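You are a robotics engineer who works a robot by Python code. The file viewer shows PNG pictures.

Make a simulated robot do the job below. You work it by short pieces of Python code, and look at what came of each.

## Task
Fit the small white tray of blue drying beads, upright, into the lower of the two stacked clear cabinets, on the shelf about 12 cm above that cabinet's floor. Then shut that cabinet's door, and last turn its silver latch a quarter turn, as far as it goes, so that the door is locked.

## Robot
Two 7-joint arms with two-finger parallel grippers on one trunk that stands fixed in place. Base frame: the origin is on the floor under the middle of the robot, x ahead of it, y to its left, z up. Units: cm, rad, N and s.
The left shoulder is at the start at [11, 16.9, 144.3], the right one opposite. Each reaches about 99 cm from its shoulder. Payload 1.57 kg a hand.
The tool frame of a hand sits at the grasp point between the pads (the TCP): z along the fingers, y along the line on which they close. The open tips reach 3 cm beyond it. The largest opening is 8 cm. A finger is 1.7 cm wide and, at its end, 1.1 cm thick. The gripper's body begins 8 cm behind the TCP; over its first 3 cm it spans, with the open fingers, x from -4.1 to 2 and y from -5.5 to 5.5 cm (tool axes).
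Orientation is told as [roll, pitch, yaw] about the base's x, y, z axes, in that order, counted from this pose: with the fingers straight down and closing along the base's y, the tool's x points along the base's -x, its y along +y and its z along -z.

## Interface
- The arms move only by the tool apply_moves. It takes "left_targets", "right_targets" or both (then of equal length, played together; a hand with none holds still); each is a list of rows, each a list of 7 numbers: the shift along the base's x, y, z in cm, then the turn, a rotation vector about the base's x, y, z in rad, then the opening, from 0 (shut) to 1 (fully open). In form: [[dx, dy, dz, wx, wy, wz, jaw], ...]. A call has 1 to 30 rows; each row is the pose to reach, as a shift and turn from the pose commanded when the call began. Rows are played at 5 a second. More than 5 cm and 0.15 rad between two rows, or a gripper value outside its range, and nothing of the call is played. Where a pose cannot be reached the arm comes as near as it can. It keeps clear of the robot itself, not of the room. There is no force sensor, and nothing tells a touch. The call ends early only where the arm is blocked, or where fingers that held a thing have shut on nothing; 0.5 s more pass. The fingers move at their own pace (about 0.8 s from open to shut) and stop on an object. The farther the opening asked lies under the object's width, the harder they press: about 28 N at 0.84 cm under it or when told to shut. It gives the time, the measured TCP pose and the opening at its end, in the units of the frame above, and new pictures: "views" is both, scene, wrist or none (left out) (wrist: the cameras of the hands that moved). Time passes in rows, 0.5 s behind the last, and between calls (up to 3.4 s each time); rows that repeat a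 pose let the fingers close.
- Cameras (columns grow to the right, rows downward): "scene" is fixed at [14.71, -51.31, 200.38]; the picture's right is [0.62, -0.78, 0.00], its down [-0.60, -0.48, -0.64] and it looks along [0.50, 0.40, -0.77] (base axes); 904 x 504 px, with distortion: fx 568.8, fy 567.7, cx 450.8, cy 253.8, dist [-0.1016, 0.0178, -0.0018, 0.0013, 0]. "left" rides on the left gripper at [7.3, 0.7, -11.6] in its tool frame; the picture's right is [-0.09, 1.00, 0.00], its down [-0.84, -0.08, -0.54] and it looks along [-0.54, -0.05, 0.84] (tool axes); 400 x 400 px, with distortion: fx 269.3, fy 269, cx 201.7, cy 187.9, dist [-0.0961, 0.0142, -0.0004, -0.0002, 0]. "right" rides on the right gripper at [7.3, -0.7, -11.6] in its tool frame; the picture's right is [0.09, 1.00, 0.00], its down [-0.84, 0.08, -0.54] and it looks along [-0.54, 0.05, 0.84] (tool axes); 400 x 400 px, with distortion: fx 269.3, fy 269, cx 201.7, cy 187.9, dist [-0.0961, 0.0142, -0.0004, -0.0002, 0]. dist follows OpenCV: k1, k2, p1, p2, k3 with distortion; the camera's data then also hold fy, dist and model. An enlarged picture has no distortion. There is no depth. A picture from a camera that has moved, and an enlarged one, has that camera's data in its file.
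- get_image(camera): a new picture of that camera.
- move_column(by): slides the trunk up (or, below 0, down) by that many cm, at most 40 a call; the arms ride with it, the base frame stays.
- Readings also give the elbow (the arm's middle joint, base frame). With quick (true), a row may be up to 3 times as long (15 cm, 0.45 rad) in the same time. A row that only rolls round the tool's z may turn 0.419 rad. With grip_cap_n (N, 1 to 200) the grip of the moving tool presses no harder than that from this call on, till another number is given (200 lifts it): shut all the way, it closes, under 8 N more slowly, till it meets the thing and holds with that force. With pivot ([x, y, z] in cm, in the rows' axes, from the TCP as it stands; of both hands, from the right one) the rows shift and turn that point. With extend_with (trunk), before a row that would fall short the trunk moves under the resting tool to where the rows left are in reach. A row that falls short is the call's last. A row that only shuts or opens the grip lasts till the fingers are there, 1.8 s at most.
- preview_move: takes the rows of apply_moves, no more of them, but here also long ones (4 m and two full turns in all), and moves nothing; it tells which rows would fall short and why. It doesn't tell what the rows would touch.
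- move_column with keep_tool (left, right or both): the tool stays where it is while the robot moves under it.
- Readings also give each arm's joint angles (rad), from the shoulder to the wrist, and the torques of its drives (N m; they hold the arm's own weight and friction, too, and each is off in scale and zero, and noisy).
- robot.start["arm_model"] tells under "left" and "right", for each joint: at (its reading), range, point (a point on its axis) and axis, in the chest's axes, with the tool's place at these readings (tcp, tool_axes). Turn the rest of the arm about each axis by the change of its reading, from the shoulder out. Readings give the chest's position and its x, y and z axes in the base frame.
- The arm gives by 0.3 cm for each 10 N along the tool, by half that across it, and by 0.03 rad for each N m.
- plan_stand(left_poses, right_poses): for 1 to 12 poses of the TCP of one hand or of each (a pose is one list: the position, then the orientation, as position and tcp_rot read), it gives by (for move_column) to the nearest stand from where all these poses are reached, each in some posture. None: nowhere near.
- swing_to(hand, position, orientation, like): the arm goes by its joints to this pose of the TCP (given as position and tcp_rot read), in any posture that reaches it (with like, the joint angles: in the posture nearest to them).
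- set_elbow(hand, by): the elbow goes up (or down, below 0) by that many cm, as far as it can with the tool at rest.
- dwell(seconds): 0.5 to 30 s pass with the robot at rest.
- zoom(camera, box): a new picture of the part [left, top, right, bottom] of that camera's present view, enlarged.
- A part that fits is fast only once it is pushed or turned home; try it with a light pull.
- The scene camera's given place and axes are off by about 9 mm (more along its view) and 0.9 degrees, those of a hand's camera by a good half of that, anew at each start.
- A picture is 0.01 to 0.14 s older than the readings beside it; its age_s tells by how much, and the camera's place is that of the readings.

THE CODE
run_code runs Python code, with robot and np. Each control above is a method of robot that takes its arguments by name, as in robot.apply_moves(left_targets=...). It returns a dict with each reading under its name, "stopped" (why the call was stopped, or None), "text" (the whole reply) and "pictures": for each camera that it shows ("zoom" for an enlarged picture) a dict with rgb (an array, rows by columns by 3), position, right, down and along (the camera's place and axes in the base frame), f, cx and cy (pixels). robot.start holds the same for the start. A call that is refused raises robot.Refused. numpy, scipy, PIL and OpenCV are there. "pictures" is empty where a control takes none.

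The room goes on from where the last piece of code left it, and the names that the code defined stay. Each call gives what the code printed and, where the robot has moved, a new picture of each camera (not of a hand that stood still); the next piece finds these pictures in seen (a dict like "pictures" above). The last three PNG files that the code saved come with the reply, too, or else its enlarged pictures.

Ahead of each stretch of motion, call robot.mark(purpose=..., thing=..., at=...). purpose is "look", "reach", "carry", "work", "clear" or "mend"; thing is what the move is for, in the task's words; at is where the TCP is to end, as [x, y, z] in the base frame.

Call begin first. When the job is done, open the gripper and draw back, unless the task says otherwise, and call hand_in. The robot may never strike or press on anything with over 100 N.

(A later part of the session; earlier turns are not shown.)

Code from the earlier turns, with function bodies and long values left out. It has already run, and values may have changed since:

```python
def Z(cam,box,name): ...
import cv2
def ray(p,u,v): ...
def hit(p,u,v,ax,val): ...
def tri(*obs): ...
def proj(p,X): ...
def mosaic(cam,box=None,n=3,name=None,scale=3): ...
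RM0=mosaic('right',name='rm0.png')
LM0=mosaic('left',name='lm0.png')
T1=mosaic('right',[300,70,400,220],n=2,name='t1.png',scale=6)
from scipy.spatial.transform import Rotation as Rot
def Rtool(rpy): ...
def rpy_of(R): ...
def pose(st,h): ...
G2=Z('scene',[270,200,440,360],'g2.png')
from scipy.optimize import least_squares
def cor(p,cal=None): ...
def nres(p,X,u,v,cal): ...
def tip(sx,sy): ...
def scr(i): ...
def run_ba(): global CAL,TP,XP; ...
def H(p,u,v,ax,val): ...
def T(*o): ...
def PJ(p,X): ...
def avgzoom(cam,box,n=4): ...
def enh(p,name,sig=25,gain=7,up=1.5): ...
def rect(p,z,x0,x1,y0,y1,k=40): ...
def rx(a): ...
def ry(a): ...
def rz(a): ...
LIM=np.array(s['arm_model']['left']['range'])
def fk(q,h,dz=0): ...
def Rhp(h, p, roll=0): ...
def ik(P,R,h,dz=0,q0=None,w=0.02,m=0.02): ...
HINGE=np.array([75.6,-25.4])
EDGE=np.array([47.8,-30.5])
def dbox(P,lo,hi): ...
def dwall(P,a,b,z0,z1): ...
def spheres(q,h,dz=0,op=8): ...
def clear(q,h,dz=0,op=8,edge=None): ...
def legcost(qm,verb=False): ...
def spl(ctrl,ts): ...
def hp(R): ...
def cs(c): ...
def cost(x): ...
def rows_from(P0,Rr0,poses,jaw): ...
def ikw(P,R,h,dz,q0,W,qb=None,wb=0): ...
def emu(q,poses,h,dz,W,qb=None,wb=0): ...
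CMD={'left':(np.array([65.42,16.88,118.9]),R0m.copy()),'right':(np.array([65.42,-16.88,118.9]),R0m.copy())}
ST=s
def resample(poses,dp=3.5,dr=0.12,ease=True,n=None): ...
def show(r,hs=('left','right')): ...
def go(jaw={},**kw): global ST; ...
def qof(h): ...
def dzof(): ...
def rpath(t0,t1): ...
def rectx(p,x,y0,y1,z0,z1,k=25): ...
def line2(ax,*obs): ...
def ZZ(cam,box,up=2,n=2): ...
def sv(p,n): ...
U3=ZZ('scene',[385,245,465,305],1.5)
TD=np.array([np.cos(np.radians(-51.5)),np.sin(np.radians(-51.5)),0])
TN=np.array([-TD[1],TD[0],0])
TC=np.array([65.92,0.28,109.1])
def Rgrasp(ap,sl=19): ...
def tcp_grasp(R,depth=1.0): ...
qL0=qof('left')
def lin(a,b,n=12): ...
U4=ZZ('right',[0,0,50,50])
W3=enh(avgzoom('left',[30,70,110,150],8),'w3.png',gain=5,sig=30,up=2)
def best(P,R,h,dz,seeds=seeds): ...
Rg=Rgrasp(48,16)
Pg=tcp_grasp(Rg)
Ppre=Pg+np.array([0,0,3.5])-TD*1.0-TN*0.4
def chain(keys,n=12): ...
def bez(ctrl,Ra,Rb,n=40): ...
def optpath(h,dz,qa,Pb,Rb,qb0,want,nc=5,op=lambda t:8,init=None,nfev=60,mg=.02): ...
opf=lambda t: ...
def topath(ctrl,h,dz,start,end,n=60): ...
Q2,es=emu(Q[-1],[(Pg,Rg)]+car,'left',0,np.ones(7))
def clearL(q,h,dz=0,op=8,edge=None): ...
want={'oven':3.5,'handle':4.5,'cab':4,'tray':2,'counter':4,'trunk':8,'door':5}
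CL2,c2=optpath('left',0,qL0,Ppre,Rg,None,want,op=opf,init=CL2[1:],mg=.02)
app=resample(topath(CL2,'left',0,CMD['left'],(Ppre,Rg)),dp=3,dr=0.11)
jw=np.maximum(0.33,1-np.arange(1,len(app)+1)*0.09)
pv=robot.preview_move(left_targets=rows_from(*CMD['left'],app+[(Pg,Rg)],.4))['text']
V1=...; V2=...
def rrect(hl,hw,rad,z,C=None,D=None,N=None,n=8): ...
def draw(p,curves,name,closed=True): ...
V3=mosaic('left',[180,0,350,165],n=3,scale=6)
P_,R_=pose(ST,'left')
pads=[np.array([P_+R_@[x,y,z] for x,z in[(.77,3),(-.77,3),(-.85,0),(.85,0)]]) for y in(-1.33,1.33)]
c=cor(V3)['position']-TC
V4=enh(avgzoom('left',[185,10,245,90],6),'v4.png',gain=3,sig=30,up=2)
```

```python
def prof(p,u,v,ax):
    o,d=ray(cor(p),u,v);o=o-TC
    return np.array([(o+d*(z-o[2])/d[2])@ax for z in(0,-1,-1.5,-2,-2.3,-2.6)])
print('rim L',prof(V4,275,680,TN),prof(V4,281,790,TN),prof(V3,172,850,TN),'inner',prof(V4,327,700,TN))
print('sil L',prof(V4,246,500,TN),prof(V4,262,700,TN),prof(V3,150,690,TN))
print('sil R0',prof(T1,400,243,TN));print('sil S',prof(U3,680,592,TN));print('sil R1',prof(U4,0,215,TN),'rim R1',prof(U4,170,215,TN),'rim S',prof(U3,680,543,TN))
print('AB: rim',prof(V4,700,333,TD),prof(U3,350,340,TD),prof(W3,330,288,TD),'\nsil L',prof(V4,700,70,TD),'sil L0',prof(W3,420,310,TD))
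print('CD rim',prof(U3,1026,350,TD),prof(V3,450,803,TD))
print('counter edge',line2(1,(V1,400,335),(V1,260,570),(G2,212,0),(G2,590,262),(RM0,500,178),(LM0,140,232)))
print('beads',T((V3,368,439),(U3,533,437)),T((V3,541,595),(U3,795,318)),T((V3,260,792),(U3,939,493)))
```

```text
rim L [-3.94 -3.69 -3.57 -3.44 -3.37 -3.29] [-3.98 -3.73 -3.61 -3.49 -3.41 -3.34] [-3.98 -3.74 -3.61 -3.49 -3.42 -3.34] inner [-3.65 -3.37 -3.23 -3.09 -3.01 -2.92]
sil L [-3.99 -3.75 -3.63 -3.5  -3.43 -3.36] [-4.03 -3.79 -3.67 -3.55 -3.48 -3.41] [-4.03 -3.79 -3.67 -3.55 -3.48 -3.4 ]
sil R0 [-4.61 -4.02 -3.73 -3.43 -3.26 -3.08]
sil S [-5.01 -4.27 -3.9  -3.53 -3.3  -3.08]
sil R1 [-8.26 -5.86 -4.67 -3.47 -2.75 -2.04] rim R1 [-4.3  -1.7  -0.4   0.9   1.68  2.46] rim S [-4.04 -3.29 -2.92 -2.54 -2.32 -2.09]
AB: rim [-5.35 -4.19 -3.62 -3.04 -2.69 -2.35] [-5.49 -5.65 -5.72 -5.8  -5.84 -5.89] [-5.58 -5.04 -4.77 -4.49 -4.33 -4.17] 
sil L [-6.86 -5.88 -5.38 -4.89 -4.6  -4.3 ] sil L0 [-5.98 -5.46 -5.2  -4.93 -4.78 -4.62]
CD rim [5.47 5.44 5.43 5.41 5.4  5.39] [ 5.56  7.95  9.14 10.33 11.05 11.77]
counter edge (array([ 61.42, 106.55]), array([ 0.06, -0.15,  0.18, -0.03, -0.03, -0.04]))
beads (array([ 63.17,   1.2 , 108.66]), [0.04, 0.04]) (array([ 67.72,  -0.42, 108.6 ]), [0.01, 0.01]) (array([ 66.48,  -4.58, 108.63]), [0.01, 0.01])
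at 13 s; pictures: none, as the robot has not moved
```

```python
TC=np.array([65.93,0.27,109.05])
Rg=Rgrasp(48,12.5);Pg=tcp_grasp(Rg,1.0)+TN*0.03;print(Pg,hp(Rg))
pp=resample(lin(CMD['left'],(Pg,Rg)),dp=1.1)
r=go(jaw=np.linspace(0.26,0.18,len(pp)),left=pp)
V5=mosaic('left',[150,60,350,260],n=2,scale=5);V5['cam']='left'
draw(V5,[(rrect(5.47,3.97,1.2,0),(0,255,0))],'v5.png')
V6=ZZ('scene',[380,240,470,305],1);sv(V6,'v6.png')
V7=ZZ('right',[0,0,60,60]);sv(V7,'v7.png')
```

```text
[ 61.76  -1.22 110.73] [-37.98  46.51  18.33]
t 14.8 stopped None chest [-0.13, -0.09, 136.38]
left [ 61.59  -0.97 111.67] [-37.1   45.16  19.33] grip 1.4 cmd err [-0.17  0.25  0.94] [-0.27 -1.5   0.16]
  q [-0.117, 0.197, -0.559, 0.583, -0.841, -0.67, -1.318] tau [-0.15, -21.04, 0.83, -16.63, -2.26, -13.39, 0.12]
at 15 s; pictures: scene, left, v5.png, v6.png, v7.png
```

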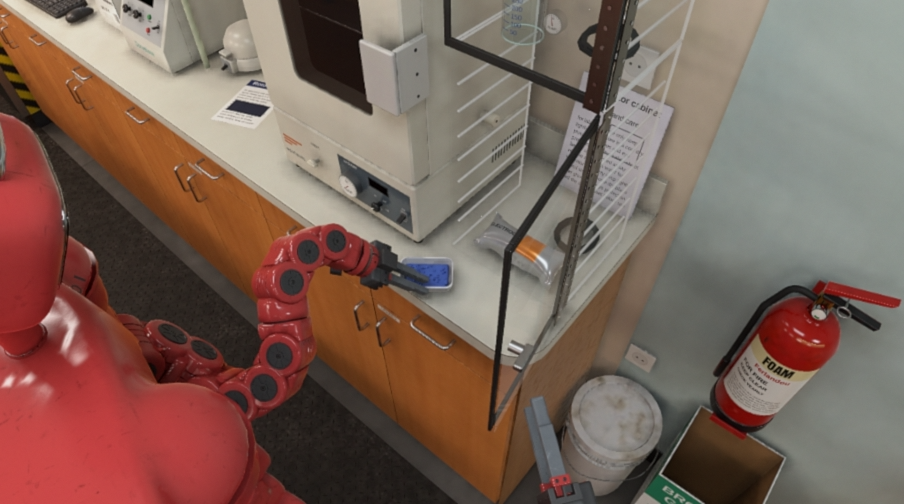

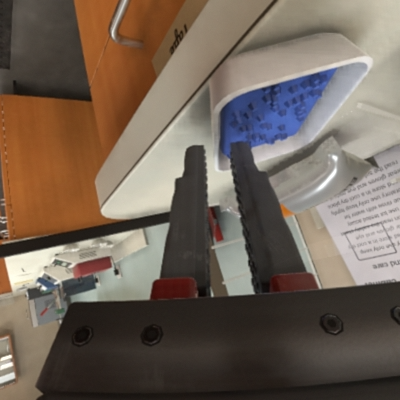

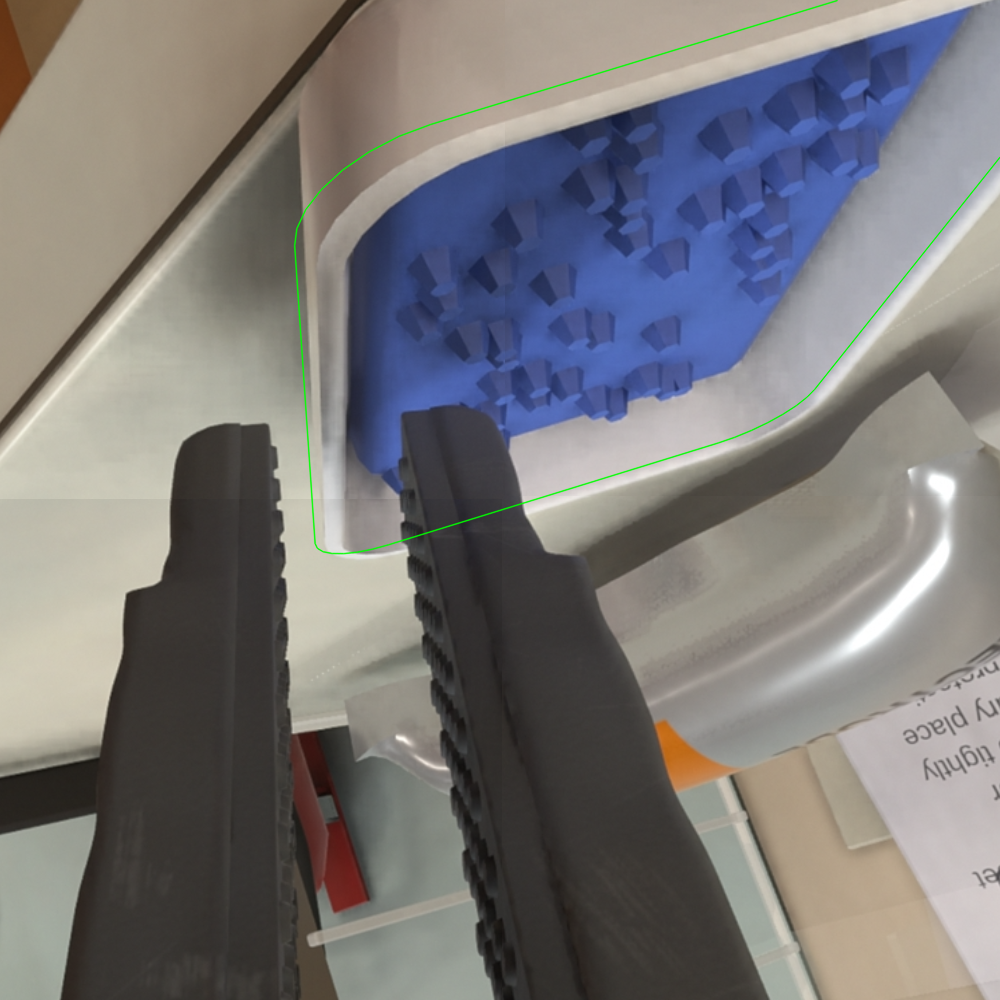

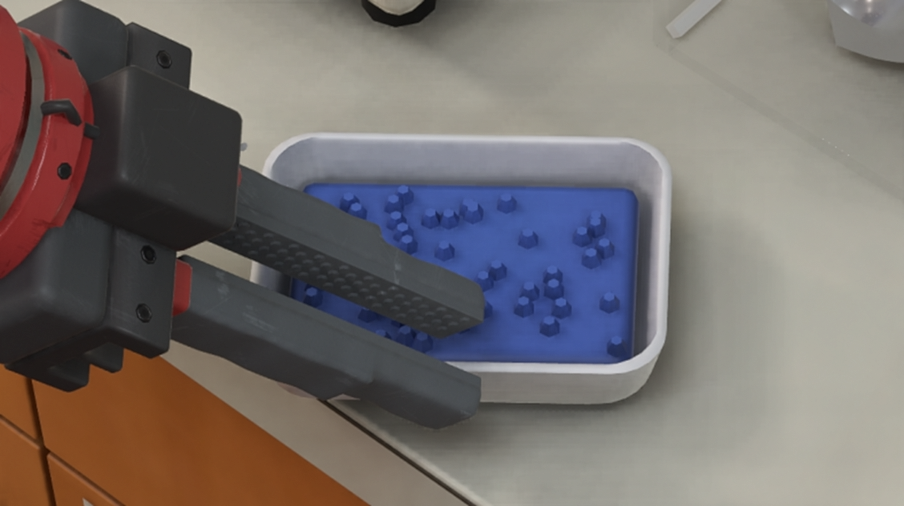

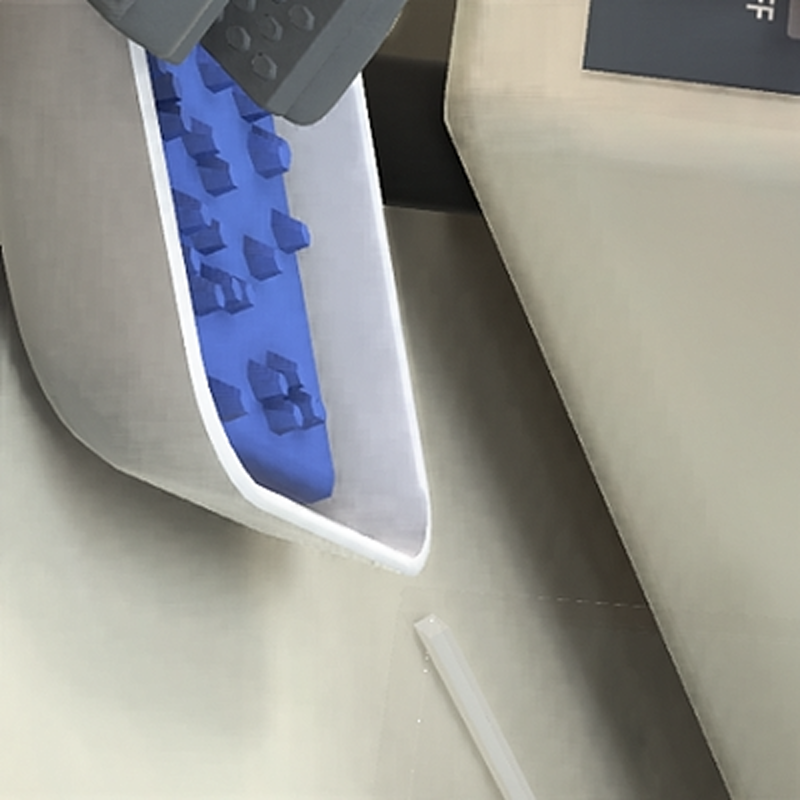

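```python
P_,R_=pose(ST,'left')
def tn(X): X=np.array(X)-TC;return np.array([X@TD,X@TN,X[2]])
for y in(-1.8,-0.7,0.7,1.8): print(y,tn(P_+R_@[.77,y,3]),tn(P_+R_@[-.77,y,3]))
def jac(q,h,dz,pt):
    p,R,_,_=fk(q,h,dz);Jm=np.zeros((6,7))
    for i in range(7):
        dq=np.zeros(7);dq[i]=1e-5;p2,R2,_,_=fk(q+dq,h,dz)
        Jm[:3,i]=((p2+R2@pt)-(p+R@pt))/1e-5/100;Jm[3:,i]=Rot.from_matrix(R2@R.T).as_rotvec()/1e-5
    return Jm
tau_free=np.array([-0.37,9.0,-0.95,0.1,1.12,0.6,-0.02]);dt=np.array(ST['left_joint torques'])-tau_free
for n_,pt in[('inner tip',[.77,.8,3]),('outer tip',[.77,-1.8,3]),('camera',[9,0,-12])]:
    Jm=jac(qof('left'),'left',0,np.array(pt))[:3];F,res,_,_=np.linalg.lstsq(Jm.T,-dt,rcond=None);print(n_,F,Jm.T@F+dt)
pads=[np.array([P_+R_@[x,y,z] for x,z in[(.77,3),(-.77,3),(-.85,0),(.85,0)]]) for y in(-.78,.78)]
V8=ZZ('scene',[405,265,450,300],1.3);draw(V8,[(c,(0,255,255)) for c in pads]+[(rrect(5.47,3.97,1.2,0),(0,255,0))],'v8.png')
V9=ZZ('right',[0,0,36,36]);draw(V9,[(c,(0,255,255)) for c in pads]+[(rrect(5.47,3.97,1.2,0),(0,255,0))],'v9.png')
V10=ZZ('left',[195,100,275,180]);draw(V10,[(c,(0,255,255)) for c in pads],'v10.png')
```

```text
-1.8 [-0.23 -5.27 -0.44] [ 0.89 -5.51  0.58]
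-0.7 [-0.24 -4.2  -0.18] [ 0.89 -4.44  0.84]
0.7 [-0.25 -2.84  0.14] [ 0.88 -3.08  1.17]
1.8 [-0.26 -1.77  0.4 ] [ 0.87 -2.01  1.43]
inner tip [ 5.13  2.66 17.87] [ 2.55  1.41  1.43 -1.52 -0.56 -2.1  -0.03]
outer tip [ 7.56  1.97 17.3 ] [ 2.71  1.33  1.15 -1.61 -0.45 -1.83  0.29]
camera [-1.89  8.76 28.08] [ 3.67  2.12  5.37 -4.09 -3.28 -7.41 -0.79]
at 15 s; pictures: v8.png, v9.png, v10.png
```

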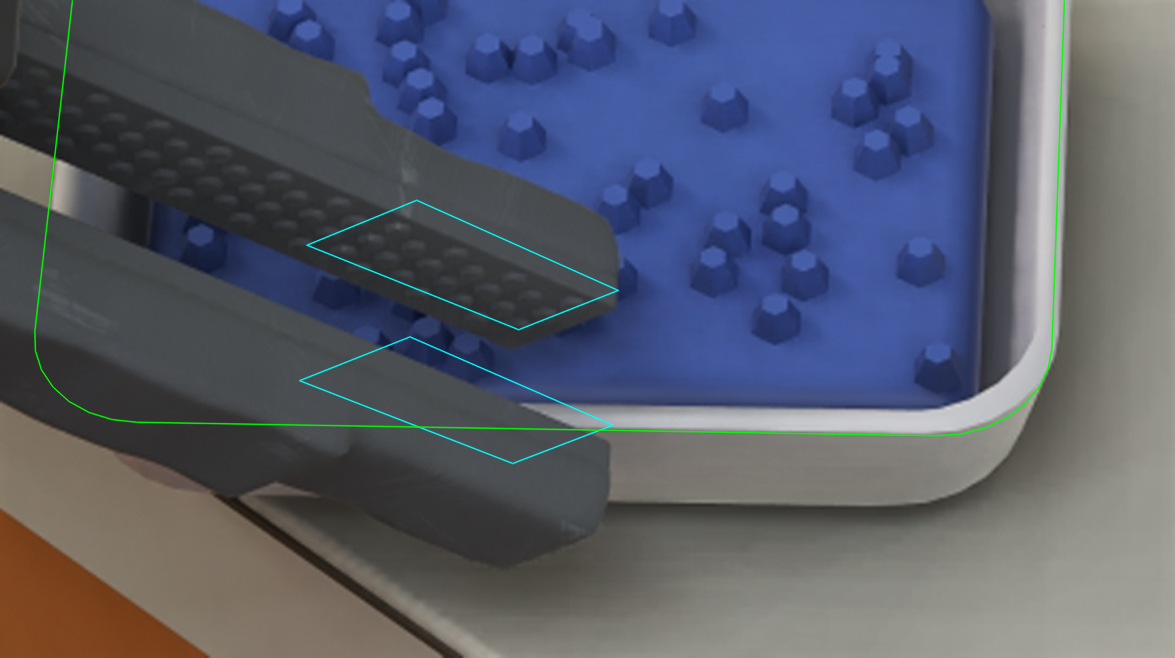

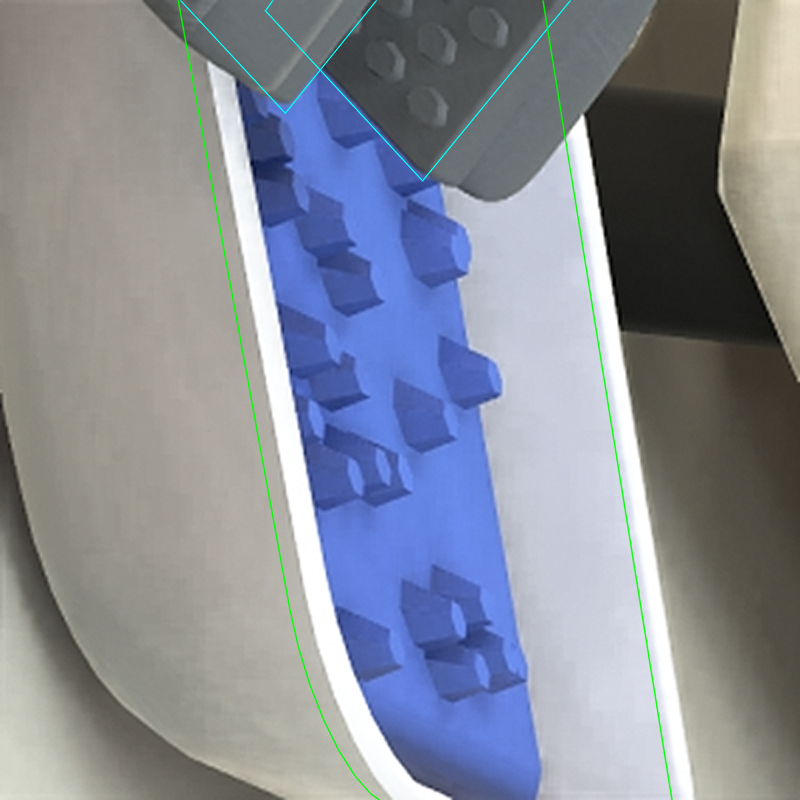

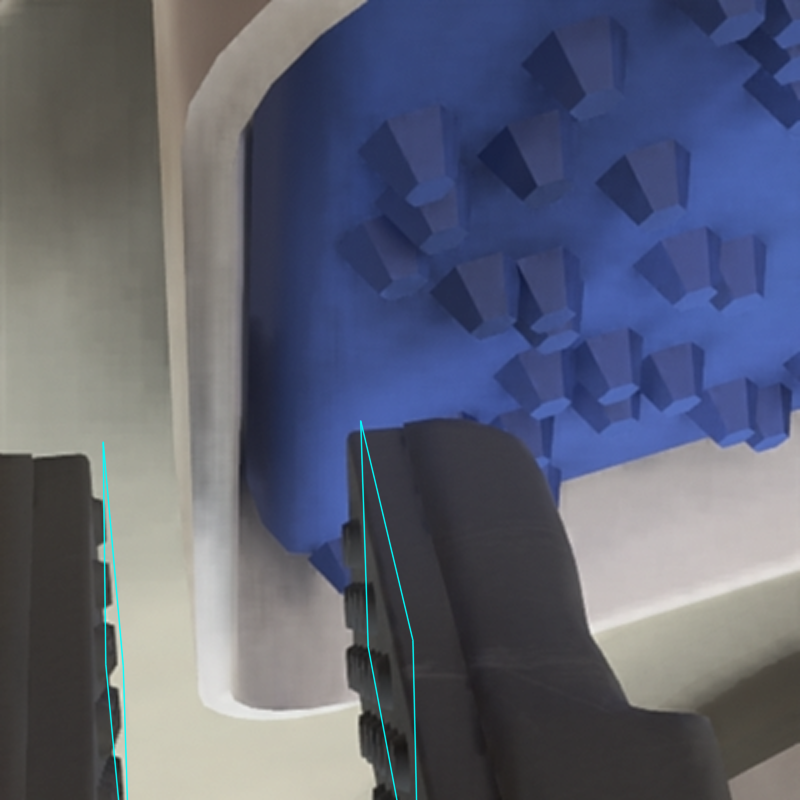

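```python
TC=np.array([65.95,0.25,109.25])
TC2=TC-TD*3.5
qn=qof('left')
for hd in(-51.5,-40,-30,-20):
    R=Rhp(hd,0,90);tipc=TC2-TD*2.5-TN*2.3;P=tipc-R[:,2]*3;P[2]=108.15
    for n_,PP in(('pre',P-R[:,2]*4.5),('grasp',P),('lift',P+[2,-2,10])):
        q,e=ikw(PP,R,'left',0,np.array([0.2,0.05,-0.2,0.55,0.3,-0.4,-2]),np.ones(7));print(hd,n_,PP,q,round(e,2),cs(clearL(q,'left',0,4)))
for hd in(0,-10,-20):
    q,e=ikw(np.array([74.2,-13,120.6]),Rhp(hd,0,90),'left',0,np.array([-0.2,0.3,-0.2,0.35,-0.3,-0.4,-1.7]),np.ones(7));print(hd,q,round(e,2),cs(clearL(q,'left',0,4)))
Rh=Rhp(-51.5,55)
def hook(d,z): 
    X=TC+TD*d;X[2]=z;return (X-Rh@[.77,0,3],Rh)
Rmid=lin(CMD['left'],(Pg,Rh),4)
keys=[CMD['left'],(CMD['left'][0]+[0,0,2.0],CMD['left'][1]),(hook(3,110.6)[0]-TN*1.5,Rmid[2][1]),hook(6.6,110.2),hook(7.5,109),hook(7.5,107.8)]
hk=resample(chain(keys),dp=1.5,dr=0.08);pull=resample(lin(keys[-1],hook(6.52-3.5,107.8)),dp=0.7)
print(len(hk),len(pull),robot.preview_move(left_targets=rows_from(*CMD['left'],hk+pull,.4))['text'])
Q,es=emu(qn,hk+pull,'left',0,np.ones(7))
for q,e,(p,R) in zip(Q,es,hk+pull):print(q,round(e,2),tn(p+R@[.77,-2.7,3]),tn(p+R@[.77,2.7,3]),cs(clearL(q,'left',0,3.2)))
```

```text
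-51.5 pre [ 55.75   9.38 108.15] [ 0.72 -0.03 -0.35  0.52  0.96 -0.65 -2.8 ] 0.0 door 34.1 counter 2.6 tray 1.9 oven 9.7 handle 33.5 cab 18.3 shelf 20.0 trunk 1.7
-51.5 grasp [ 58.55   5.86 108.15] [ 0.58 -0.01 -0.32  0.5   0.94 -0.58 -2.8 ] 0.0 door 30.2 counter -0.2 tray -0.7 oven 8.2 handle 32.8 cab 14.8 shelf 16.6 trunk 2.2
-51.5 lift [ 60.55   3.86 118.15] [ 0.41  0.06 -0.36  0.56  0.79 -0.59 -2.5 ] 0.0 door 27.8 counter 8.0 tray 5.4 oven 6.5 handle 22.9 cab 12.6 shelf 14.4 trunk 7.1
-40 pre [ 54.67   8.33 108.15] [ 0.49 -0.08 -0.31  0.59  0.95 -0.55 -2.75] 0.0 door 33.5 counter 3.4 tray 2.4 oven 10.6 handle 33.8 cab 18.8 shelf 20.6 trunk -3.8
-40 grasp [ 58.12   5.44 108.15] [ 0.35 -0.05 -0.25  0.56  0.94 -0.47 -2.7 ] 0.0 door 30.1 counter -0.1 tray -0.7 oven 8.4 handle 32.9 cab 14.9 shelf 16.7 trunk -2.5
-40 lift [ 60.12   3.44 118.15] [ 0.18  0.03 -0.25  0.61  0.71 -0.5  -2.34] 0.0 door 27.7 counter 8.0 tray 5.4 oven 8.1 handle 22.9 cab 12.7 shelf 14.5 trunk 3.3
-30 pre [ 53.92   7.26 108.15] [ 0.23 -0.12 -0.13  0.62  0.97 -0.36 -2.53] 0.0 door 32.9 counter 3.9 tray 2.9 oven 11.3 handle 34.0 cab 19.1 shelf 20.9 trunk -8.5
-30 grasp [ 57.82   5.01 108.15] [ 0.09 -0.07 -0.04  0.58  0.9  -0.28 -2.36] 0.0 door 30.0 counter 0.0 tray -0.7 oven 8.5 handle 32.9 cab 14.9 shelf 16.7 trunk -5.8
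-30 lift [ 59.82   3.01 118.15] [-0.02  0.   -0.15  0.64  0.51 -0.41 -2.1 ] 0.0 door 27.6 counter 8.0 tray 5.4 oven 8.3 handle 23.0 cab 12.8 shelf 14.6 trunk 0.6
-20 pre [ 53.37   6.08 108.15] [-0.09 -0.14 -0.02  0.64  0.48 -0.21 -2.02] 0.0 door 32.1 counter 4.3 tray 3.3 oven 11.8 handle 34.1 cab 19.4 shelf 21.2 trunk -5.7
-20 grasp [ 57.6    4.54 108.15] [-0.13 -0.09 -0.07  0.6   0.42 -0.22 -2.05] 0.0 door 29.9 counter 0.1 tray -0.7 oven 8.6 handle 32.9 cab 15.0 shelf 16.8 trunk -7.1
-20 lift [ 59.6    2.54 118.15] [-0.2  -0.01  0.05  0.65  0.18 -0.32 -1.57] 0.86 door 27.3 counter 7.6 tray 5.0 oven 8.1 handle 23.2 cab 12.2 shelf 14.0 trunk -0.3
0 [-0.66  0.24 -0.05  0.36 -1.03 -0.29 -0.85] 0.0 door 9.4 counter 7.5 tray 8.1 oven 11.7 handle 23.5 cab 10.4 shelf -0.0 trunk 10.0
-10 [-0.43  0.22 -0.2   0.39 -0.81 -0.23 -1.25] 0.0 door 10.4 counter 7.5 tray 6.9 oven 9.0 handle 22.4 cab 10.0 shelf -0.0 trunk 9.1
-20 [-0.3   0.2  -0.24  0.41 -0.36 -0.22 -1.69] 0.0 door 10.0 counter 7.5 tray 5.9 oven 6.4 handle 21.6 cab 8.4 shelf 0.1 trunk 9.6
10 8 every row is in reach
[-0.11  0.21 -0.56  0.57 -0.85 -0.68 -1.29] 0.0 [-0.03 -6.24 -1.06] [-0.03 -0.97  0.11] door 22.4 counter 1.9 tray -0.7 oven 7.5 handle 19.6 cab 10.2 shelf 11.6 trunk 8.5
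[-0.09  0.22 -0.58  0.57 -0.91 -0.68 -1.29] 0.0 [ 0.09 -6.15  0.25] [ 0.1  -0.87  1.4 ] door 22.3 counter 3.2 tray 0.6 oven 7.9 handle 18.6 cab 10.0 shelf 11.5 trunk 8.9
[ 0.02  0.23 -0.6   0.53 -0.87 -0.68 -1.21] 0.0 [ 1.15 -5.37  0.55] [ 1.16 -0.06  1.51] door 21.7 counter 3.5 tray 0.9 oven 6.3 handle 16.8 cab 8.8 shelf 10.1 trunk 10.3
[ 0.13  0.24 -0.62  0.48 -0.81 -0.68 -1.11] 0.0 [ 2.2  -4.6   0.86] [2.21 0.75 1.62] door 21.2 counter 3.8 tray 1.2 oven 4.7 handle 15.0 cab 7.7 shelf 8.8 trunk 11.8
[ 0.24  0.25 -0.63  0.44 -0.71 -0.67 -0.99] 0.0 [ 3.27 -3.85  1.14] [3.29 1.52 1.71] door 20.6 counter 4.1 tray 1.5 oven 3.1 handle 13.4 cab 6.6 shelf 7.5 trunk 13.5
[ 0.34  0.27 -0.62  0.39 -0.59 -0.66 -0.86] 0.0 [ 4.53 -3.41  1.06] [4.55 1.98 1.42] door 19.7 counter 4.0 tray 1.4 oven 2.0 handle 12.2 cab 6.0 shelf 6.3 trunk 15.2
[ 0.42  0.3  -0.6   0.34 -0.42 -0.65 -0.72] 0.0 [ 5.8  -2.98  0.99] [5.81 2.42 1.13] door 18.8 counter 3.9 tray 1.3 oven 1.2 handle 11.2 cab 4.5 shelf 5.1 trunk 17.2
[ 0.45  0.33 -0.57  0.3  -0.29 -0.63 -0.62] 0.0 [ 6.92 -2.7   0.52] [6.92 2.7  0.52] door 17.9 counter 3.4 tray 0.8 oven 1.3 handle 11.0 cab 3.3 shelf 4.2 trunk 18.6
[ 0.45  0.33 -0.56  0.29 -0.28 -0.62 -0.62] 0.0 [ 7.5  -2.7  -0.73] [ 7.5   2.7  -0.73] door 17.4 counter 2.2 tray -0.1 oven 1.6 handle 12.0 cab 2.9 shelf 3.8 trunk 18.6
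[ 0.45  0.32 -0.56  0.29 -0.29 -0.61 -0.63] 0.0 [ 7.5  -2.7  -1.45] [ 7.5   2.7  -1.45] door 17.4 counter 1.4 tray -0.4 oven 1.6 handle 12.6 cab 2.9 shelf 3.8 trunk 18.4
[ 0.44  0.31 -0.56  0.3  -0.31 -0.62 -0.65] 0.0 [ 7.18 -2.7  -1.45] [ 7.18  2.7  -1.45] door 17.7 counter 1.4 tray -0.6 oven 1.4 handle 12.7 cab 3.1 shelf 4.0 trunk 18.2
[ 0.43  0.31 -0.57  0.31 -0.34 -0.63 -0.68] 0.0 [ 6.54 -2.7  -1.45] [ 6.54  2.7  -1.45] door 18.2 counter 1.4 tray -1.0 oven 1.1 handle 12.7 cab 3.5 shelf 4.4 trunk 17.8
[ 0.42  0.3  -0.57  0.33 -0.36 -0.64 -0.71] 0.0 [ 5.9  -2.7  -1.45] [ 5.9   2.7  -1.45] door 18.8 counter 1.4 tray -1.2 oven 0.8 handle 12.8 cab 3.9 shelf 4.8 trunk 17.5
[ 0.41  0.29 -0.57  0.34 -0.39 -0.65 -0.73] 0.0 [ 5.26 -2.7  -1.45] [ 5.26  2.7  -1.45] door 19.4 counter 1.4 tray -1.2 oven 0.6 handle 12.8 cab 4.4 shelf 5.2 trunk 17.2
[ 0.4   0.28 -0.57  0.35 -0.42 -0.66 -0.76] 0.0 [ 4.62 -2.7  -1.45] [ 4.62  2.7  -1.45] door 19.9 counter 1.4 tray -1.2 oven 0.5 handle 12.9 cab 4.9 shelf 5.6 trunk 16.9
[ 0.38  0.28 -0.57  0.37 -0.44 -0.67 -0.79] 0.0 [ 3.98 -2.7  -1.45] [ 3.98  2.7  -1.45] door 20.5 counter 1.4 tray -1.2 oven 0.5 handle 13.1 cab 5.2 shelf 6.0 trunk 16.6
[ 0.37  0.27 -0.57  0.38 -0.46 -0.68 -0.82] 0.0 [ 3.34 -2.7  -1.45] [ 3.34  2.7  -1.45] door 21.1 counter 1.4 tray -1.2 oven 0.6 handle 13.2 cab 5.3 shelf 6.4 trunk 16.4
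[ 0.36  0.27 -0.57  0.39 -0.47 -0.68 -0.83] 0.0 [ 3.02 -2.7  -1.45] [ 3.02  2.7  -1.45] door 21.3 counter 1.4 tray -1.2 oven 0.7 handle 13.3 cab 5.4 shelf 6.6 trunk 16.2
at 15 s; pictures: scene
```

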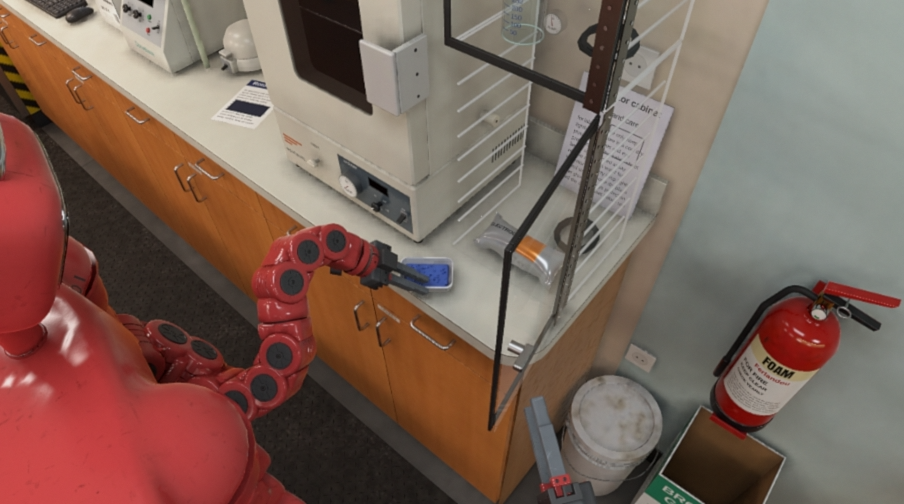

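```python
def ik5(P,R,h,dz,q5,q0):
    def f(q):
        p,Rt,_,_=fk(q,h,dz);return np.concatenate([p-P,30*Rot.from_matrix(Rt@R.T).as_rotvec(),[0.5*(q[4]-q5)]])
    so=least_squares(f,np.clip(q0,LIM[:,0]+1e-3,LIM[:,1]-1e-3),bounds=(LIM[:,0],LIM[:,1]));return so.x,np.linalg.norm(so.fun[:6])
for hd in(-58,-51.5,-42):
    R=Rhp(hd,0,90);tipc=TC2-TD*2.5-TN*2.3;P=tipc-R[:,2]*3;P[2]=108.15
    for dz in(0,-10):
        q=np.array([0.7,0,-0.35,0.52,0.96,-0.6,-2.7])
        for q5 in(0.8,1.2,1.6,2.0):
            q,e=ik5(P-R[:,2]*4.5,R,'left',dz,q5,q);J=fk(q,'left',dz)[2];print(hd,dz,q,round(e,2),'trunk',round(clearL(q,'left',dz)['trunk'],1),J[4],J[6],J[8])
    print(robot.plan_stand(left_poses=[[*map(float,P-R[:,2]*4.5),*map(float,rpy_of(R))],[*map(float,P),*map(float,rpy_of(R))]])['text'])
Rh=Rhp(-51.5,52)@rx(np.radians(-14))
Rmid=lin(CMD['left'],(Pg,Rh),4)
keys=[CMD['left'],(CMD['left'][0]+[0,0,2.0],CMD['left'][1]),(hook(3,110.8)[0]-TN*1.5,Rmid[2][1]),hook(6.6,110.6),hook(7.6,109.3),hook(7.6,108.0)]
hk=resample(chain(keys),dp=1.5,dr=0.08);dc=5.47+1.25/np.tan(np.radians(52));pull=resample(lin(keys[-1],hook(dc-3.5,108.0)),dp=0.7)
print(hp(Rh),len(hk),len(pull),robot.preview_move(left_targets=rows_from(*CMD['left'],hk+pull,.3))['text'])
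Q,es=emu(qn,hk+pull,'left',0,np.ones(7))
for q,e,(p,R) in zip(Q,es,hk+pull):print(q,round(e,2),tn(p+R@[.77,-2.1,3]),tn(p+R@[.77,2.1,3]),cs(clearL(q,'left',0,2)))
```

```text
-58 0 [ 0.82  0.01 -0.36  0.48  0.96 -0.68 -2.83] 0.0 trunk 4.3 [ 12.86  15.87 113.22] [ 20.06  13.07 105.12] [ 29.19  18.88 102.27]
-58 0 [ 0.72  0.03 -0.23  0.47  1.2  -0.62 -2.75] 0.0 trunk 3.6 [ 13.04  16.93 113.05] [ 18.8   15.63 103.54] [ 28.01  21.31 100.65]
-58 0 [ 0.52  0.05  0.02  0.47  1.6  -0.51 -2.69] 0.0 trunk 4.9 [ 13.3   18.37 113.02] [ 16.71  20.92 102.66] [26.04 26.47 99.9 ]
-58 0 [ 0.3   0.05  0.27  0.45  2.   -0.4  -2.76] 0.0 trunk 8.3 [ 13.12  19.17 113.23] [ 15.23  25.69 104.34] [ 24.72  31.14 101.84]
-58 -10 [ 0.7   0.06 -0.35  0.54  1.04 -0.68 -2.46] 0.0 trunk 7.7 [ 14.73  17.39 103.45] [22.55 14.86 95.98] [32.03 20.65 96.06]
-58 -10 [ 0.66  0.07 -0.25  0.53  1.2  -0.64 -2.4 ] 0.0 trunk 7.7 [ 14.9   18.06 103.38] [21.96 16.93 94.87] [31.46 22.68 94.98]
-58 -10 [ 0.52  0.1   0.03  0.53  1.6  -0.5  -2.32] 0.0 trunk 9.3 [ 15.25  19.55 103.46] [19.94 23.06 94.  ] [29.49 28.75 94.36]
-58 -10 [ 0.36  0.1   0.31  0.51  2.   -0.38 -2.39] 0.0 trunk 12.4 [ 15.14  20.38 103.77] [17.83 28.14 96.25] [27.43 33.75 96.97]
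by: 0.0
-51.5 0 [ 0.75 -0.04 -0.43  0.53  0.82 -0.68 -2.87] 0.0 trunk 2.7 [ 11.34  13.92 113.45] [ 18.38   9.47 106.08] [ 27.47  15.11 103.03]
-51.5 0 [ 0.65 -0.01 -0.2   0.52  1.2  -0.58 -2.71] 0.0 trunk 0.2 [ 11.41  15.74 112.97] [ 16.02  13.91 103.  ] [25.24 19.35 99.92]
-51.5 0 [ 0.46  0.01  0.07  0.51  1.6  -0.44 -2.63] 0.0 trunk 2.3 [ 11.44  17.59 112.87] [ 13.58  20.42 102.31] [22.99 25.66 99.44]
-51.5 0 [ 0.28  0.01  0.32  0.5   2.   -0.32 -2.7 ] 0.0 trunk 7.8 [ 11.09  18.83 113.15] [ 12.21  25.86 104.55] [ 21.84  30.88 101.97]
-51.5 -10 [ 0.6   0.02 -0.4   0.59  0.9  -0.68 -2.48] 0.0 trunk 5.8 [ 13.34  15.79 103.33] [20.64 11.68 96.17] [30.15 17.24 96.25]
-51.5 -10 [ 0.57  0.04 -0.2   0.58  1.2  -0.59 -2.33] 0.0 trunk 5.0 [ 13.5   17.16 103.08] [19.36 16.11 93.78] [28.91 21.65 93.92]
-51.5 -10 [ 0.48  0.06  0.12  0.57  1.6  -0.43 -2.22] 0.0 trunk 7.6 [ 13.64  19.05 103.15] [16.9  23.61 93.63] [26.53 29.02 94.17]
-51.5 -10 [ 0.37  0.07  0.4   0.56  2.   -0.3  -2.29] 0.0 trunk 12.3 [ 13.4   20.27 103.6 ] [14.8  29.04 97.  ] [24.52 34.24 97.95]
by: 0.0
-42 0 [ 0.55 -0.08 -0.42  0.58  0.8  -0.61 -2.86] 0.0 trunk -1.5 [  8.84  12.82 113.77] [ 14.12   6.84 106.14] [ 23.5   11.5  102.66]
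-42 0 [ 0.49 -0.06 -0.13  0.57  1.2  -0.48 -2.63] 0.0 trunk -3.0 [  8.8   14.89 113.12] [ 11.22  13.1  102.48] [20.69 17.65 99.05]
-42 0 [ 0.35 -0.04  0.2   0.56  1.6  -0.3  -2.5 ] 0.0 trunk 2.9 [  8.67  17.3  113.08] [  8.95  21.85 102.99] [18.68 26.14 99.92]
-42 0 [ 0.23 -0.04  0.44  0.55  2.   -0.18 -2.59] 0.0 trunk 9.3 [  8.34  18.83 113.53] [  8.52  27.32 106.4 ] [ 18.49  31.29 103.6 ]
-42 -10 [ 0.42 -0.01 -0.25  0.65  0.96 -0.57 -2.32] 0.01 trunk 1.0 [ 11.11  15.41 103.03] [15.99 12.21 93.8 ] [25.87 16.88 93.84]
-42 -10 [ 0.45  0.   -0.04  0.64  1.2  -0.47 -2.15] 0.0 trunk 1.5 [ 11.23  16.75 102.85] [14.71 17.47 92.51] [24.56 22.22 92.76]
-42 -10 [ 0.44  0.03  0.37  0.63  1.6  -0.26 -1.96] 0.0 trunk 9.9 [ 11.4   19.38 103.28] [12.07 27.42 95.88] [22.   31.94 96.85]
-42 -10 [ 0.42  0.04  0.63  0.64  1.97 -0.12 -2.02] 0.0 trunk 14.1 [ 11.47  20.82 104.05] [ 10.91  31.38 101.27] [ 20.92  35.56 102.66]
by: 0.0
[-29.45  49.87  17.2 ] 10 8 every row is in reach
[-0.11  0.21 -0.56  0.57 -0.85 -0.68 -1.29] 0.0 [-0.03 -5.65 -0.95] [-0.03 -1.55 -0.04] door 22.6 counter 2.0 tray -0.6 oven 7.5 handle 19.7 cab 10.7 shelf 12.1 trunk 8.5
[-0.1   0.22 -0.57  0.57 -0.9  -0.68 -1.29] 0.0 [ 0.08 -5.59  0.37] [ 0.07 -1.48  1.28] door 22.6 counter 3.3 tray 0.7 oven 8.1 handle 18.7 cab 10.6 shelf 12.0 trunk 8.8
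[-0.05  0.23 -0.59  0.54 -0.9  -0.66 -1.22] 0.0 [ 1.28 -4.85  0.67] [ 1.16 -0.74  1.56] door 21.9 counter 3.6 tray 1.0 oven 7.0 handle 17.6 cab 9.5 shelf 10.7 trunk 9.4
[-0.    0.23 -0.6   0.51 -0.89 -0.65 -1.13] 0.0 [ 2.48 -4.11  0.97] [ 2.24 -0.    1.83] door 21.2 counter 3.9 tray 1.3 oven 6.0 handle 16.6 cab 8.4 shelf 9.4 trunk 10.1
[ 0.05  0.24 -0.61  0.48 -0.87 -0.64 -1.05] 0.0 [ 3.72 -3.42  1.14] [3.37 0.68 1.99] door 20.4 counter 4.1 tray 1.5 oven 5.1 handle 15.7 cab 7.5 shelf 8.2 trunk 10.8
[ 0.09  0.25 -0.61  0.45 -0.84 -0.62 -0.95] 0.0 [ 5.03 -2.85  1.06] [4.57 1.24 1.89] door 19.5 counter 4.0 tray 1.4 oven 4.5 handle 15.2 cab 6.8 shelf 7.0 trunk 11.6
[ 0.13  0.26 -0.6   0.42 -0.81 -0.61 -0.85] 0.0 [ 6.35 -2.28  0.98] [5.77 1.8  1.79] door 18.6 counter 3.9 tray 1.3 oven 4.1 handle 14.8 cab 6.3 shelf 5.7 trunk 12.5
[ 0.16  0.26 -0.6   0.4  -0.78 -0.59 -0.79] 0.0 [ 7.41 -2.04  0.3 ] [6.78 2.04 1.11] door 17.8 counter 3.3 tray 0.8 oven 4.1 handle 15.0 cab 6.3 shelf 4.9 trunk 13.0
[ 0.17  0.25 -0.59  0.39 -0.76 -0.58 -0.78] 0.0 [ 7.91 -2.04 -0.94] [ 7.29  2.04 -0.14] door 17.3 counter 2.0 tray 0.1 oven 4.2 handle 15.9 cab 6.2 shelf 4.6 trunk 13.0
[ 0.17  0.25 -0.59  0.39 -0.76 -0.57 -0.78] 0.0 [ 7.91 -2.04 -1.65] [ 7.29  2.04 -0.85] door 17.3 counter 1.3 tray -0.6 oven 4.2 handle 16.5 cab 6.2 shelf 4.6 trunk 12.8
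[ 0.16  0.24 -0.59  0.4  -0.77 -0.57 -0.8 ] 0.0 [ 7.58 -2.04 -1.65] [ 6.95  2.04 -0.85] door 17.6 counter 1.3 tray -0.6 oven 4.1 handle 16.6 cab 6.3 shelf 4.8 trunk 12.6
[ 0.15  0.24 -0.59  0.41 -0.78 -0.58 -0.83] 0.0 [ 6.92 -2.04 -1.65] [ 6.29  2.04 -0.85] door 18.2 counter 1.3 tray -0.7 oven 4.0 handle 16.6 cab 6.2 shelf 5.2 trunk 12.3
[ 0.13  0.24 -0.59  0.42 -0.8  -0.59 -0.86] 0.0 [ 6.25 -2.04 -1.65] [ 5.63  2.04 -0.85] door 18.8 counter 1.3 tray -1.3 oven 3.9 handle 16.6 cab 6.1 shelf 5.6 trunk 12.0
[ 0.11  0.23 -0.59  0.43 -0.81 -0.59 -0.89] 0.0 [ 5.59 -2.04 -1.65] [ 4.96  2.04 -0.85] door 19.4 counter 1.3 tray -1.3 oven 3.9 handle 16.7 cab 6.0 shelf 6.1 trunk 11.7
[ 0.1   0.23 -0.59  0.45 -0.82 -0.6  -0.92] 0.0 [ 4.92 -2.04 -1.65] [ 4.3   2.04 -0.85] door 20.0 counter 1.3 tray -1.3 oven 3.9 handle 16.8 cab 6.0 shelf 6.5 trunk 11.4
[ 0.08  0.23 -0.59  0.46 -0.83 -0.61 -0.94] 0.0 [ 4.26 -2.04 -1.65] [ 3.63  2.04 -0.85] door 20.6 counter 1.3 tray -1.3 oven 4.0 handle 16.9 cab 6.1 shelf 6.9 trunk 11.2
[ 0.06  0.22 -0.58  0.47 -0.84 -0.61 -0.97] 0.0 [ 3.59 -2.04 -1.65] [ 2.97  2.04 -0.85] door 21.1 counter 1.3 tray -1.3 oven 4.1 handle 17.0 cab 6.2 shelf 7.3 trunk 11.0
[ 0.06  0.22 -0.58  0.48 -0.85 -0.61 -0.98] 0.0 [ 3.26 -2.04 -1.65] [ 2.63  2.04 -0.85] door 21.4 counter 1.3 tray -1.3 oven 4.2 handle 17.1 cab 6.3 shelf 7.5 trunk 10.9
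at 15 s; pictures: scene
```

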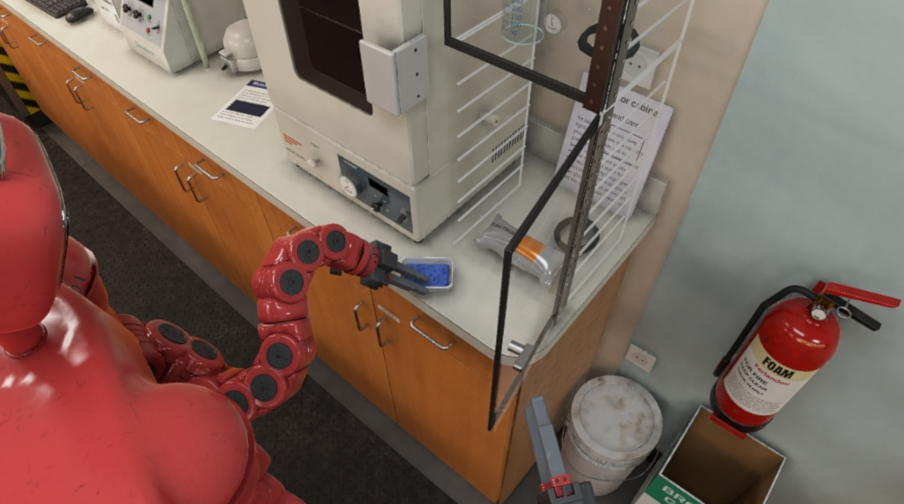

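```python
robot.mark(purpose='work',thing='small white tray of blue drying beads (slide its corner over the counter edge)',at=[float(v) for v in pull[-1][0]])
jw=[0.18,0.18]+[0.28]*(len(hk)+len(pull)-2)
r=go(jaw=jw,left=hk+pull)
X1=ZZ('scene',[360,235,470,315],1.5)
draw(X1,[(rrect(5.47,3.97,1.2,0,TC2),(0,255,0))],'x1.png')
X2=mosaic('left',[60,0,380,220],n=2,scale=3);X2['cam']='left'
draw(X2,[(rrect(5.47,3.97,1.2,0,TC2),(0,255,0)),(rrect(5,3.5,.9,-2.2,TC2),(255,0,0)),(np.array([[61.3,9,107.05],[61.3,-15,107.05]]),(0,255,255))],'x2.png')
```

```text
t 18.8 stopped None chest [0.37, -0.16, 136.27]
left [ 66.42  -1.57 110.82] [-29.33  49.49  17.31] grip 2.29 cmd err [-0.06  0.01  0.05] [-0.13 -0.37  0.04]
  q [-0.012, 0.223, -0.501, 0.496, -0.737, -0.637, -0.96] tau [0.21, 6.16, -1.43, 0.38, 0.36, -1.58, 0.05]
at 19 s; pictures: scene, left, x1.png, x2.png
```

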